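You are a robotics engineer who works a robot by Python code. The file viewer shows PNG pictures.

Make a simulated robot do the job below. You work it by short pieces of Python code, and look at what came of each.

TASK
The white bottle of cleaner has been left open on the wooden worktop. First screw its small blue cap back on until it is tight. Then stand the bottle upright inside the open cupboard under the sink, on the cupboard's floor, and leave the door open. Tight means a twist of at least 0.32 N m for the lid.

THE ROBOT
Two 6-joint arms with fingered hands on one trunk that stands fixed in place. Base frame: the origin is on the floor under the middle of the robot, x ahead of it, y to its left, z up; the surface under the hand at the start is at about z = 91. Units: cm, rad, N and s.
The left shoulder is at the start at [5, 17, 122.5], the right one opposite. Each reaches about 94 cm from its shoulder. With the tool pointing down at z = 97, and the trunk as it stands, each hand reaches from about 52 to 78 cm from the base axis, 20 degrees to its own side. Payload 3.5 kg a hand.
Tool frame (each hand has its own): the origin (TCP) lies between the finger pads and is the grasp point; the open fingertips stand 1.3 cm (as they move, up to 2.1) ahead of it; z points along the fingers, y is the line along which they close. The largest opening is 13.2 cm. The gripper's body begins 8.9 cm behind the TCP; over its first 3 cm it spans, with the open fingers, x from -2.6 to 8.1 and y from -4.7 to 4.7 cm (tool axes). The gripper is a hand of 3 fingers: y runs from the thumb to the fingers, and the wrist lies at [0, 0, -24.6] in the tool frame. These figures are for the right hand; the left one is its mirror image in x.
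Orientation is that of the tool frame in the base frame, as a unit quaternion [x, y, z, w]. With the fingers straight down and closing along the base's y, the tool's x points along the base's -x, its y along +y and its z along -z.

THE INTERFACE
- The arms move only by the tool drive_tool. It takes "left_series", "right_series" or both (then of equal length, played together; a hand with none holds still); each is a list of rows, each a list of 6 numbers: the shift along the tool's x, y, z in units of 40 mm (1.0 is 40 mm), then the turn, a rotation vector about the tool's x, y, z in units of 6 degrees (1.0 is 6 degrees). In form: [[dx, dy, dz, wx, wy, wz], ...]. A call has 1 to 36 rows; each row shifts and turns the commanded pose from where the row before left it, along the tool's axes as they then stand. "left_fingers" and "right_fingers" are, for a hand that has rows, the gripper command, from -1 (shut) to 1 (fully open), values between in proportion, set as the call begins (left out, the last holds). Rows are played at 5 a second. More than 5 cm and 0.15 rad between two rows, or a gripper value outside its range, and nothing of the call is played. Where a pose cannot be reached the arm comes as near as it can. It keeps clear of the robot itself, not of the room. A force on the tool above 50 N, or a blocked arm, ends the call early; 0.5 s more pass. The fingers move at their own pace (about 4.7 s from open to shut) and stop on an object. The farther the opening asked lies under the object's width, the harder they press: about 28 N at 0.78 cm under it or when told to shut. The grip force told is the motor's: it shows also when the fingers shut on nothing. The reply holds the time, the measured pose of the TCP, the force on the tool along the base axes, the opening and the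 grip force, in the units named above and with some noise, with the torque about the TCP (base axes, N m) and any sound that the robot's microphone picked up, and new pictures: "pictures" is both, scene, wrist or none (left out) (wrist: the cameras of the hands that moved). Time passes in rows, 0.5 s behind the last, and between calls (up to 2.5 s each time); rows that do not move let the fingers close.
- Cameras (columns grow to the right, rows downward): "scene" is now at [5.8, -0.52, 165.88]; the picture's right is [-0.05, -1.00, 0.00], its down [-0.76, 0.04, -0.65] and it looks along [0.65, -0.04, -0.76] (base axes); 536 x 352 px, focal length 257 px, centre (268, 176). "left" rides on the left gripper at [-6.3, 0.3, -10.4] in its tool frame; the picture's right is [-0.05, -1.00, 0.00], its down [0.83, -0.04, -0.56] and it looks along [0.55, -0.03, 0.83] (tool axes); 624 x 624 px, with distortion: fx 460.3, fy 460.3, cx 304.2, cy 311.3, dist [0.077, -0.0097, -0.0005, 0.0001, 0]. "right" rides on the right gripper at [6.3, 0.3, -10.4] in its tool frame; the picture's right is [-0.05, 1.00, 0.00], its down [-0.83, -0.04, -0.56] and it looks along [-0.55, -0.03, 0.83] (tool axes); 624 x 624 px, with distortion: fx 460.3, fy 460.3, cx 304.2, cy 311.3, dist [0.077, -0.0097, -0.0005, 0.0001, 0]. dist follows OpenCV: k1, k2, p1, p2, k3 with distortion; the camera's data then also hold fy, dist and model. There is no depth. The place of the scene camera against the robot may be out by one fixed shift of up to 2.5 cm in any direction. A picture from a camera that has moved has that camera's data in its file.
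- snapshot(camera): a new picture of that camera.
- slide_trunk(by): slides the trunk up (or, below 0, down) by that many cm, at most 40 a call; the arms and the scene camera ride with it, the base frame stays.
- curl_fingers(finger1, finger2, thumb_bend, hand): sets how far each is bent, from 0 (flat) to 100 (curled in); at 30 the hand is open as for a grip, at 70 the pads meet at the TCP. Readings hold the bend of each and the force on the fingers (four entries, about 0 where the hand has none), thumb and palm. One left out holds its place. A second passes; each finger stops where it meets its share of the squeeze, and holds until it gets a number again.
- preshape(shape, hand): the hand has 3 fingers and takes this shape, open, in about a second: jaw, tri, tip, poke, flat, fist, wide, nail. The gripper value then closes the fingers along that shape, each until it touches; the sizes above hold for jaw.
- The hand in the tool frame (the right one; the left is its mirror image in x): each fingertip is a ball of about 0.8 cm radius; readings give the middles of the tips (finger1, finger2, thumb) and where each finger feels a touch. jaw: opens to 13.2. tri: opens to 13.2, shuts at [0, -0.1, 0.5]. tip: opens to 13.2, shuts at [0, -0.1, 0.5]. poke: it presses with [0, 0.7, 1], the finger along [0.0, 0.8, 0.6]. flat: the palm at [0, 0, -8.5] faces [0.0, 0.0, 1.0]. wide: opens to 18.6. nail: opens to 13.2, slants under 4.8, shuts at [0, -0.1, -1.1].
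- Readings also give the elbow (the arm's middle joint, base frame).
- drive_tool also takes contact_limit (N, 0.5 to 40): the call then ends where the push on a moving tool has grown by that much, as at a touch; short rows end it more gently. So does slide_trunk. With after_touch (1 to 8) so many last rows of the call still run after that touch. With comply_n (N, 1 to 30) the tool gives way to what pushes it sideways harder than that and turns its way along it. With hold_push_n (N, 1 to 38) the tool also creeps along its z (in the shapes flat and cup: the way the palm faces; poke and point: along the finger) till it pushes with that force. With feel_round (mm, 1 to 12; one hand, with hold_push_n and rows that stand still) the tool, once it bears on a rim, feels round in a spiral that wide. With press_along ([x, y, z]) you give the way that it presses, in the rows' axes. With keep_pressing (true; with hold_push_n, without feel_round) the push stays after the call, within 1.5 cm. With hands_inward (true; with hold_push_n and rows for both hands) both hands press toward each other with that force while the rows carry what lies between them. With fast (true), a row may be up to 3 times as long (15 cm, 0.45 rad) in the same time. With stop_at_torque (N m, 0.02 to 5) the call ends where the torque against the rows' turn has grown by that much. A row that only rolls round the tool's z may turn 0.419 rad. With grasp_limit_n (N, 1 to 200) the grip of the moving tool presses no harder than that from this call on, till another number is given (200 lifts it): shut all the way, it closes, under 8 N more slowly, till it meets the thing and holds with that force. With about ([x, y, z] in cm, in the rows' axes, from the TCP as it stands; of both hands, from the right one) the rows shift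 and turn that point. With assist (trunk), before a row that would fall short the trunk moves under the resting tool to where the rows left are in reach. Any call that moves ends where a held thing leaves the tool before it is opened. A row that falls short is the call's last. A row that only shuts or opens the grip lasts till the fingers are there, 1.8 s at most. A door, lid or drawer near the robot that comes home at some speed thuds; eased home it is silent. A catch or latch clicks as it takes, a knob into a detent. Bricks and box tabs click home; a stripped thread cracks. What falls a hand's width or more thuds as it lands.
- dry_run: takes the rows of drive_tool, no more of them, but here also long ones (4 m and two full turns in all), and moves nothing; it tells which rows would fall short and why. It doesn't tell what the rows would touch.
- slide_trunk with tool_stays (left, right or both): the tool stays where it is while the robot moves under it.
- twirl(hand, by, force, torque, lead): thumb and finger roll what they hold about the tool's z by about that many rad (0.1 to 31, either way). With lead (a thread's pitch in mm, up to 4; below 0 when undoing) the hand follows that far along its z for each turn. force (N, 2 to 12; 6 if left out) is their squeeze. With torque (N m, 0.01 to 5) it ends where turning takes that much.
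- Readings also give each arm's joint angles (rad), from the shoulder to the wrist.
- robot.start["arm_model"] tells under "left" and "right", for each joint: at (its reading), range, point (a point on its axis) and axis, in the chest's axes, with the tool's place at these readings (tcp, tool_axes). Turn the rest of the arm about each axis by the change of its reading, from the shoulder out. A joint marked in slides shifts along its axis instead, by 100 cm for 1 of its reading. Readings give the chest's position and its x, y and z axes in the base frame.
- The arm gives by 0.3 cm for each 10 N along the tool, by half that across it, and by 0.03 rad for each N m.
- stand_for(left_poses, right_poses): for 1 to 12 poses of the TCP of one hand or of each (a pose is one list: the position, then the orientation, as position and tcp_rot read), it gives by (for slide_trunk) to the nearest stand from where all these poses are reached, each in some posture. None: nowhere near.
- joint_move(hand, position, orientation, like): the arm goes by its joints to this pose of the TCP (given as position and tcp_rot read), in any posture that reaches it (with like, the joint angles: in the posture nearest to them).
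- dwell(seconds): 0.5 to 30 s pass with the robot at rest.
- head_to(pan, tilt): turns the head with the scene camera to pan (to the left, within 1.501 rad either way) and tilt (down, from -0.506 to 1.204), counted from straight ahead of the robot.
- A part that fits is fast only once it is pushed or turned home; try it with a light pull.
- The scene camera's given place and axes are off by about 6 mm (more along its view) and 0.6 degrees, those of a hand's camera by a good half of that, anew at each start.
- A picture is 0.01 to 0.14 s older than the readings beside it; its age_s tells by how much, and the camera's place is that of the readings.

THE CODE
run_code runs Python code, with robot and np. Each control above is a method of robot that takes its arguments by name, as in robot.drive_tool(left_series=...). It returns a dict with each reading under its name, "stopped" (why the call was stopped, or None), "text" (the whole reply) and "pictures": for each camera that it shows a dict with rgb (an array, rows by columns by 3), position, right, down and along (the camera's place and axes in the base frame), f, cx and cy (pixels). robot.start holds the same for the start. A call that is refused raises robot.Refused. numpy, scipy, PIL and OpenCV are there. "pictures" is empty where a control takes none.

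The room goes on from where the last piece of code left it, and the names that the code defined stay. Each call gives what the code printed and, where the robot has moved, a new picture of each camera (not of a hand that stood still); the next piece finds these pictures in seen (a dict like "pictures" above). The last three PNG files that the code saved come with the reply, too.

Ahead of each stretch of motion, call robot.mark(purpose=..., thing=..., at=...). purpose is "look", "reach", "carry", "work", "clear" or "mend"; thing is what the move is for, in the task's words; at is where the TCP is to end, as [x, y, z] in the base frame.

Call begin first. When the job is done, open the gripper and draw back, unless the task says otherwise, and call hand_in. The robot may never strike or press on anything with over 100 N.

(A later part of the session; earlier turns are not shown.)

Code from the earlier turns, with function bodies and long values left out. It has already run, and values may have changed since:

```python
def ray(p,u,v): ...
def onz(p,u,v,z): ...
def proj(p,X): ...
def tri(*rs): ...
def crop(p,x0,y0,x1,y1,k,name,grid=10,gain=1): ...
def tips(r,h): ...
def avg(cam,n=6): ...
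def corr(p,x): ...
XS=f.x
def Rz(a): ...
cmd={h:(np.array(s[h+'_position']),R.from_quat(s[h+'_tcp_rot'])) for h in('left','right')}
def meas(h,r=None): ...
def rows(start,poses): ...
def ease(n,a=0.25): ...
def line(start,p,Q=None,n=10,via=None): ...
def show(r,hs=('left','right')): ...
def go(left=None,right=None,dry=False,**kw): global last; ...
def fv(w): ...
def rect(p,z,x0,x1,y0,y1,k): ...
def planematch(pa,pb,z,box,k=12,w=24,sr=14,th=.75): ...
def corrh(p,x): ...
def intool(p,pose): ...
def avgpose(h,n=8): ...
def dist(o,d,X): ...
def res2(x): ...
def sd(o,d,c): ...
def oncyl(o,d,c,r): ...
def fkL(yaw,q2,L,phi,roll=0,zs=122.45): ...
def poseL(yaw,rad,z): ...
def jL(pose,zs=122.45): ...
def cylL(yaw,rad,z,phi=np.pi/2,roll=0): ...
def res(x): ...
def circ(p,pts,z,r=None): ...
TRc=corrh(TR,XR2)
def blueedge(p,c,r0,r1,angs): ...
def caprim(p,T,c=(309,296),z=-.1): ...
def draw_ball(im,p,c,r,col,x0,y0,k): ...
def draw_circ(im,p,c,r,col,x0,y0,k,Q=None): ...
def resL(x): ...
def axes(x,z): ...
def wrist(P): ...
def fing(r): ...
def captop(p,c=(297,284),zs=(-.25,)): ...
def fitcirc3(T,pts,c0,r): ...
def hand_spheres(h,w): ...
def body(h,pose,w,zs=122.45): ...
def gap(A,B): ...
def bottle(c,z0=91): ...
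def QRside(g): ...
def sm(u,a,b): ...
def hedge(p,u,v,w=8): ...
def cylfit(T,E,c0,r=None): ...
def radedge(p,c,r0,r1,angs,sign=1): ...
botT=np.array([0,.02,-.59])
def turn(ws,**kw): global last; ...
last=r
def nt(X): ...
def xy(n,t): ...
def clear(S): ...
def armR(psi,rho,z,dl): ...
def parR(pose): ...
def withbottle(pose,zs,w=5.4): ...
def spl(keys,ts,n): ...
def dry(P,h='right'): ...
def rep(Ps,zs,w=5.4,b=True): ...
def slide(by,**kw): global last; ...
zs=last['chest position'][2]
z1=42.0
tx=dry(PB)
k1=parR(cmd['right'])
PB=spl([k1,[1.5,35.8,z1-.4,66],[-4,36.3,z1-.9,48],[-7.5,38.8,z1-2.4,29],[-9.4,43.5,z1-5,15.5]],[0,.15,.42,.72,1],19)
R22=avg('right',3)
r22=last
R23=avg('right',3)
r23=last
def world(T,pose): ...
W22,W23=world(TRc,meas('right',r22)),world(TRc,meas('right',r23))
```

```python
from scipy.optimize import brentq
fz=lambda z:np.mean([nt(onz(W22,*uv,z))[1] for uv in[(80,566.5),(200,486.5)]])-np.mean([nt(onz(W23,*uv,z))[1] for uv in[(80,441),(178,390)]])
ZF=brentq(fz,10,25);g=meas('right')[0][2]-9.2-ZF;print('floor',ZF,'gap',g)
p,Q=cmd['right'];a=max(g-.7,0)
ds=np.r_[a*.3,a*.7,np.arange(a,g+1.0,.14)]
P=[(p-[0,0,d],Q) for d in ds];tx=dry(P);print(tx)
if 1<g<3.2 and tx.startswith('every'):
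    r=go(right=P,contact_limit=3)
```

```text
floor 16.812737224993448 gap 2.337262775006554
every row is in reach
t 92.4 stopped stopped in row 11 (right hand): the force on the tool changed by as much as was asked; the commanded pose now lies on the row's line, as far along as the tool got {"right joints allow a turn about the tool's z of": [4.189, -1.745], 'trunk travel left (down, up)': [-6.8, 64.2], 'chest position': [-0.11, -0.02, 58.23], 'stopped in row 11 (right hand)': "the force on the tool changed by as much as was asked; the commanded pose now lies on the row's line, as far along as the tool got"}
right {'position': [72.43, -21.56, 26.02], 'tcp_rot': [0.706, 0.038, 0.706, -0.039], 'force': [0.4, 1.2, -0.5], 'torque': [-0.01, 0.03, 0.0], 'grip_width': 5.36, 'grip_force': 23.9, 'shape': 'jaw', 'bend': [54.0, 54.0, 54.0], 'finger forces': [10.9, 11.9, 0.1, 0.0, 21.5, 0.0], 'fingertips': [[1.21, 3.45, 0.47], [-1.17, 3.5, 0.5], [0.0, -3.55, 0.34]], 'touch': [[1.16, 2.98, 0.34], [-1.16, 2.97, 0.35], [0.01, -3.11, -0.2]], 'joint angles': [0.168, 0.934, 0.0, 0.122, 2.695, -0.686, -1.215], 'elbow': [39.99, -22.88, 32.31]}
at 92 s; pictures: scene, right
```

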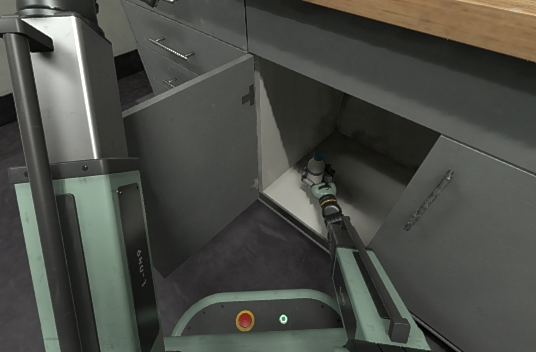

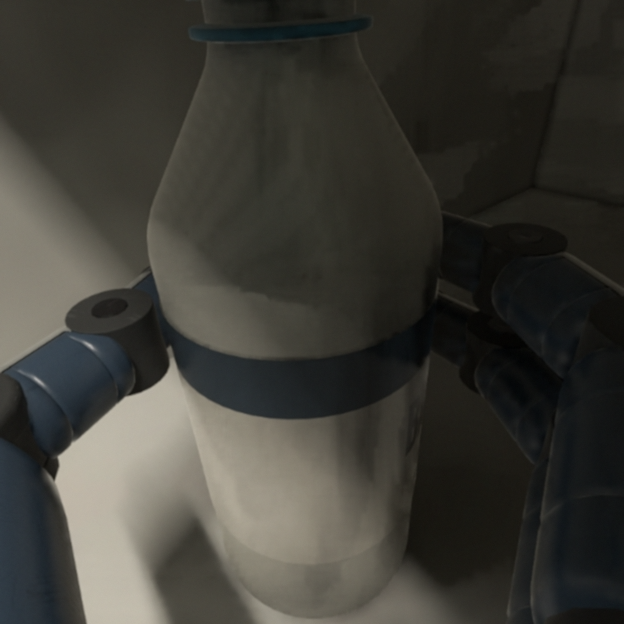

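```python
cmd['right']=meas('right');k2=parR(cmd['right']);zs=58.2;BF=cmd['right'][0]+cmd['right'][1].apply(botT);print(k2,nt(BF))
PC=[cmd['right']]*7+spl([k2,[-10,39,31,14],[-8.8,36.3,33,17],[-5.5,36,33.2,40],[-1,36,33.2,60]],[0,.24,.43,.72,1],20)
for P in PC[6:]:
    k=parR(P);Bq=body('right',P,10,zs);c=clear(Bq);pit=np.arctan2(zs-k[2],k[1])
    print(nt(P[0]),'L %.1f q2 %.2f q5 %.2f bottle %.1f'%(np.hypot(k[1],zs-k[2]),np.pi/2-pit,np.pi-np.arctan2(np.tan(np.radians(k[3])),np.sin(pit)),gap(Bq,bottle(BF,16.8))),{a:round(b_,1) for a,b_ in c.items() if b_<6})
print(dry(PC))
```

```text
[-9.66 43.49 26.02 15.9 ] [ 22.9  -12.23  26.02]
[ 23.26 -11.76  26.02] L 54.1 q2 0.93 q5 2.69 bottle 1.8 {'door2': 2.3, 'floor': 3.6, 'base': 1.3}
[ 23.19 -11.97  26.28] L 53.8 q2 0.94 q5 2.70 bottle 1.7 {'door2': 2.3, 'floor': 4.1, 'base': 1.3}
[ 22.94 -12.55  27.03] L 52.8 q2 0.94 q5 2.71 bottle 1.6 {'door2': 2.3, 'floor': 4.8, 'base': 1.5}
[ 22.43 -13.38  28.19] L 51.4 q2 0.95 q5 2.72 bottle 1.4 {'door2': 2.2, 'floor': 5.9, 'base': 1.8}
[ 21.7  -14.19  29.44] L 49.7 q2 0.95 q5 2.73 bottle 1.7 {'door2': 2.2, 'base': 2.1}
[ 20.92 -14.84  30.49] L 48.3 q2 0.96 q5 2.73 bottle 2.5 {'door2': 2.2, 'base': 2.3}
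[ 20.08 -15.36  31.35] L 47.0 q2 0.96 q5 2.73 bottle 3.0 {'door2': 2.2, 'base': 2.4}
[ 18.79 -15.55  32.15] L 45.7 q2 0.96 q5 2.71 bottle 3.1 {'door2': 2.4, 'base': 2.5}
[ 17.36 -15.38  32.77] L 44.6 q2 0.96 q5 2.68 bottle 3.1 {'door2': 2.7, 'base': 2.5}
[ 16.21 -14.82  33.02] L 44.2 q2 0.96 q5 2.64 bottle 2.8 {'door2': 2.9, 'base': 2.6}
[ 14.63 -13.72  33.08] L 44.0 q2 0.96 q5 2.56 bottle 2.2 {'door2': 3.2, 'base': 2.6}
[ 12.31 -12.28  33.14] L 43.9 q2 0.96 q5 2.45 bottle 2.6 {'door2': 3.6, 'base': 2.6}
[  9.51 -10.85  33.18] L 43.9 q2 0.96 q5 2.33 bottle 3.8 {'door2': 4.0, 'base': 2.7}
[ 6.6  -9.67 33.2 ] L 43.8 q2 0.96 q5 2.23 bottle 5.7 {'door2': 4.4, 'base': 2.7}
[ 3.94 -8.79 33.2 ] L 43.8 q2 0.96 q5 2.15 bottle 7.9 {'door2': 4.8, 'base': 2.7}
[ 1.37 -8.14 33.2 ] L 43.8 q2 0.96 q5 2.08 bottle 10.3 {'door2': 5.3, 'base': 2.8}
[-1.23 -7.65 33.2 ] L 43.8 q2 0.96 q5 2.02 bottle 12.5 {'drawers': 5.7, 'door2': 5.8, 'base': 2.8}
[-3.85 -7.34 33.2 ] L 43.8 q2 0.96 q5 1.96 bottle 14.8 {'door': 5.4, 'drawers': 5.2, 'base': 2.8}
[-6.03 -7.22 33.2 ] L 43.8 q2 0.96 q5 1.92 bottle 16.7 {'door': 4.8, 'drawers': 5.7, 'base': 2.8}
[-7.33 -7.2  33.2 ] L 43.8 q2 0.96 q5 1.90 bottle 17.9 {'door': 4.5, 'base': 2.8}
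[-7.76 -7.21 33.2 ] L 43.8 q2 0.96 q5 1.89 bottle 18.3 {'door': 4.5, 'base': 2.8}
every row is in reach
at 92 s; pictures: scene
```

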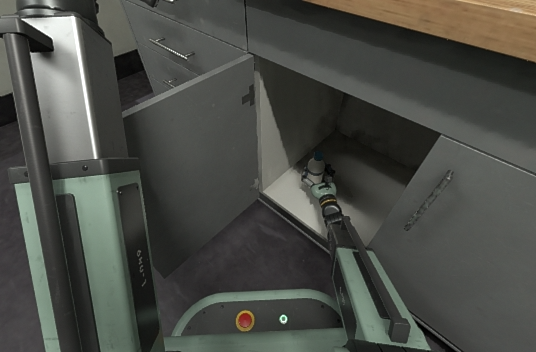

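```python
robot.mark(purpose='clear',thing='white bottle of cleaner',at=[float(v) for v in PC[-1][0]])
r=go(right=[cmd['right']]*2+PC,right_fingers=fv(11))
S25=avg('scene',6);crop(S25,240,100,400,260,6,'a.png',grid=0,gain=2.2)
S25c=corr(S25,XS)
print('expected cap top / base px',proj(S25c,[[BF[0],BF[1],34.0],[BF[0],BF[1],16.8]]))
print('door corner expected',proj(S25c,[[35.8,31.51,15.27]]))
```

```text
t 99.9 stopped None {"right joints allow a turn about the tool's z of": [3.665, -2.269], 'trunk travel left (down, up)': [-6.8, 64.2], 'chest position': [-0.11, -0.02, 58.23]}
right {'position': [53.77, 3.61, 33.28], 'tcp_rot': [0.616, 0.348, 0.616, -0.345], 'force': [-0.4, 0.1, -0.5], 'torque': [-0.02, 0.02, 0.0], 'grip_width': 10.86, 'grip_force': 0.0, 'shape': 'jaw', 'bend': [37.0, 37.0, 38.0], 'finger forces': [0.1, 0.1, 0.0, 0.1, 0.0, 0.1], 'fingertips': [[1.15, 6.34, 0.43], [-1.22, 6.27, 0.5], [0.0, -6.42, 0.44]], 'joint angles': [0.009, 0.963, 0.0, 0.017, 1.897, -1.138, -0.682], 'elbow': [32.68, -17.6, 38.81]}
expected cap top / base px [[317.21 153.53]
 [311.   183.05]]
door corner expected [[164.93 277.87]]
at 100 s; pictures: scene, right, a.png
```

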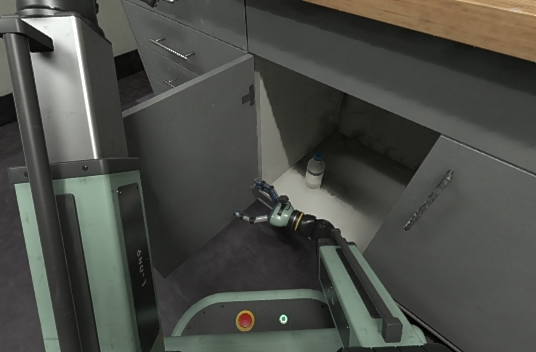

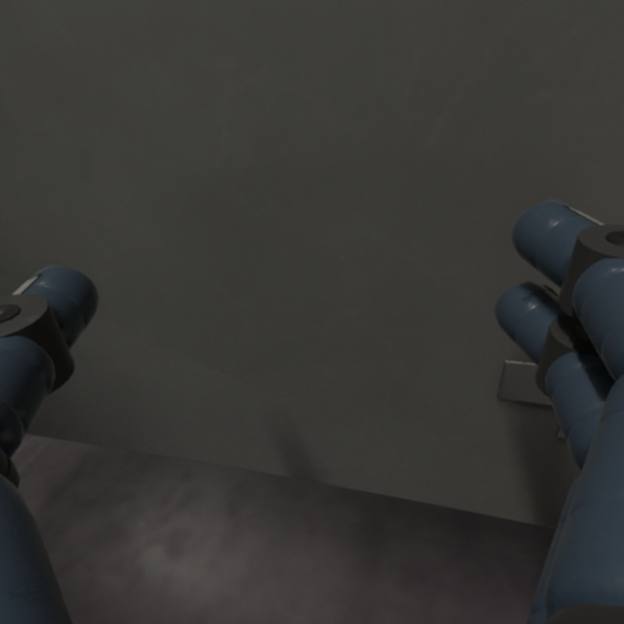

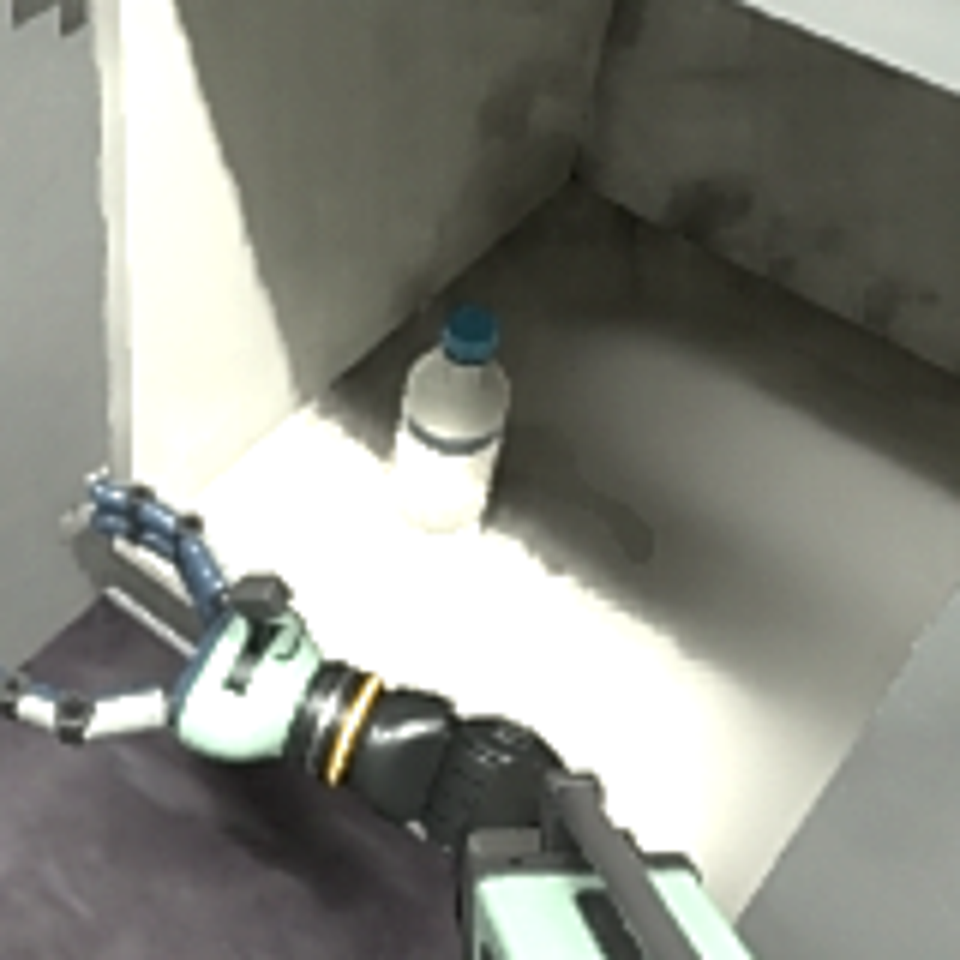

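Request:
hand_in()

```text
Handed in.
```

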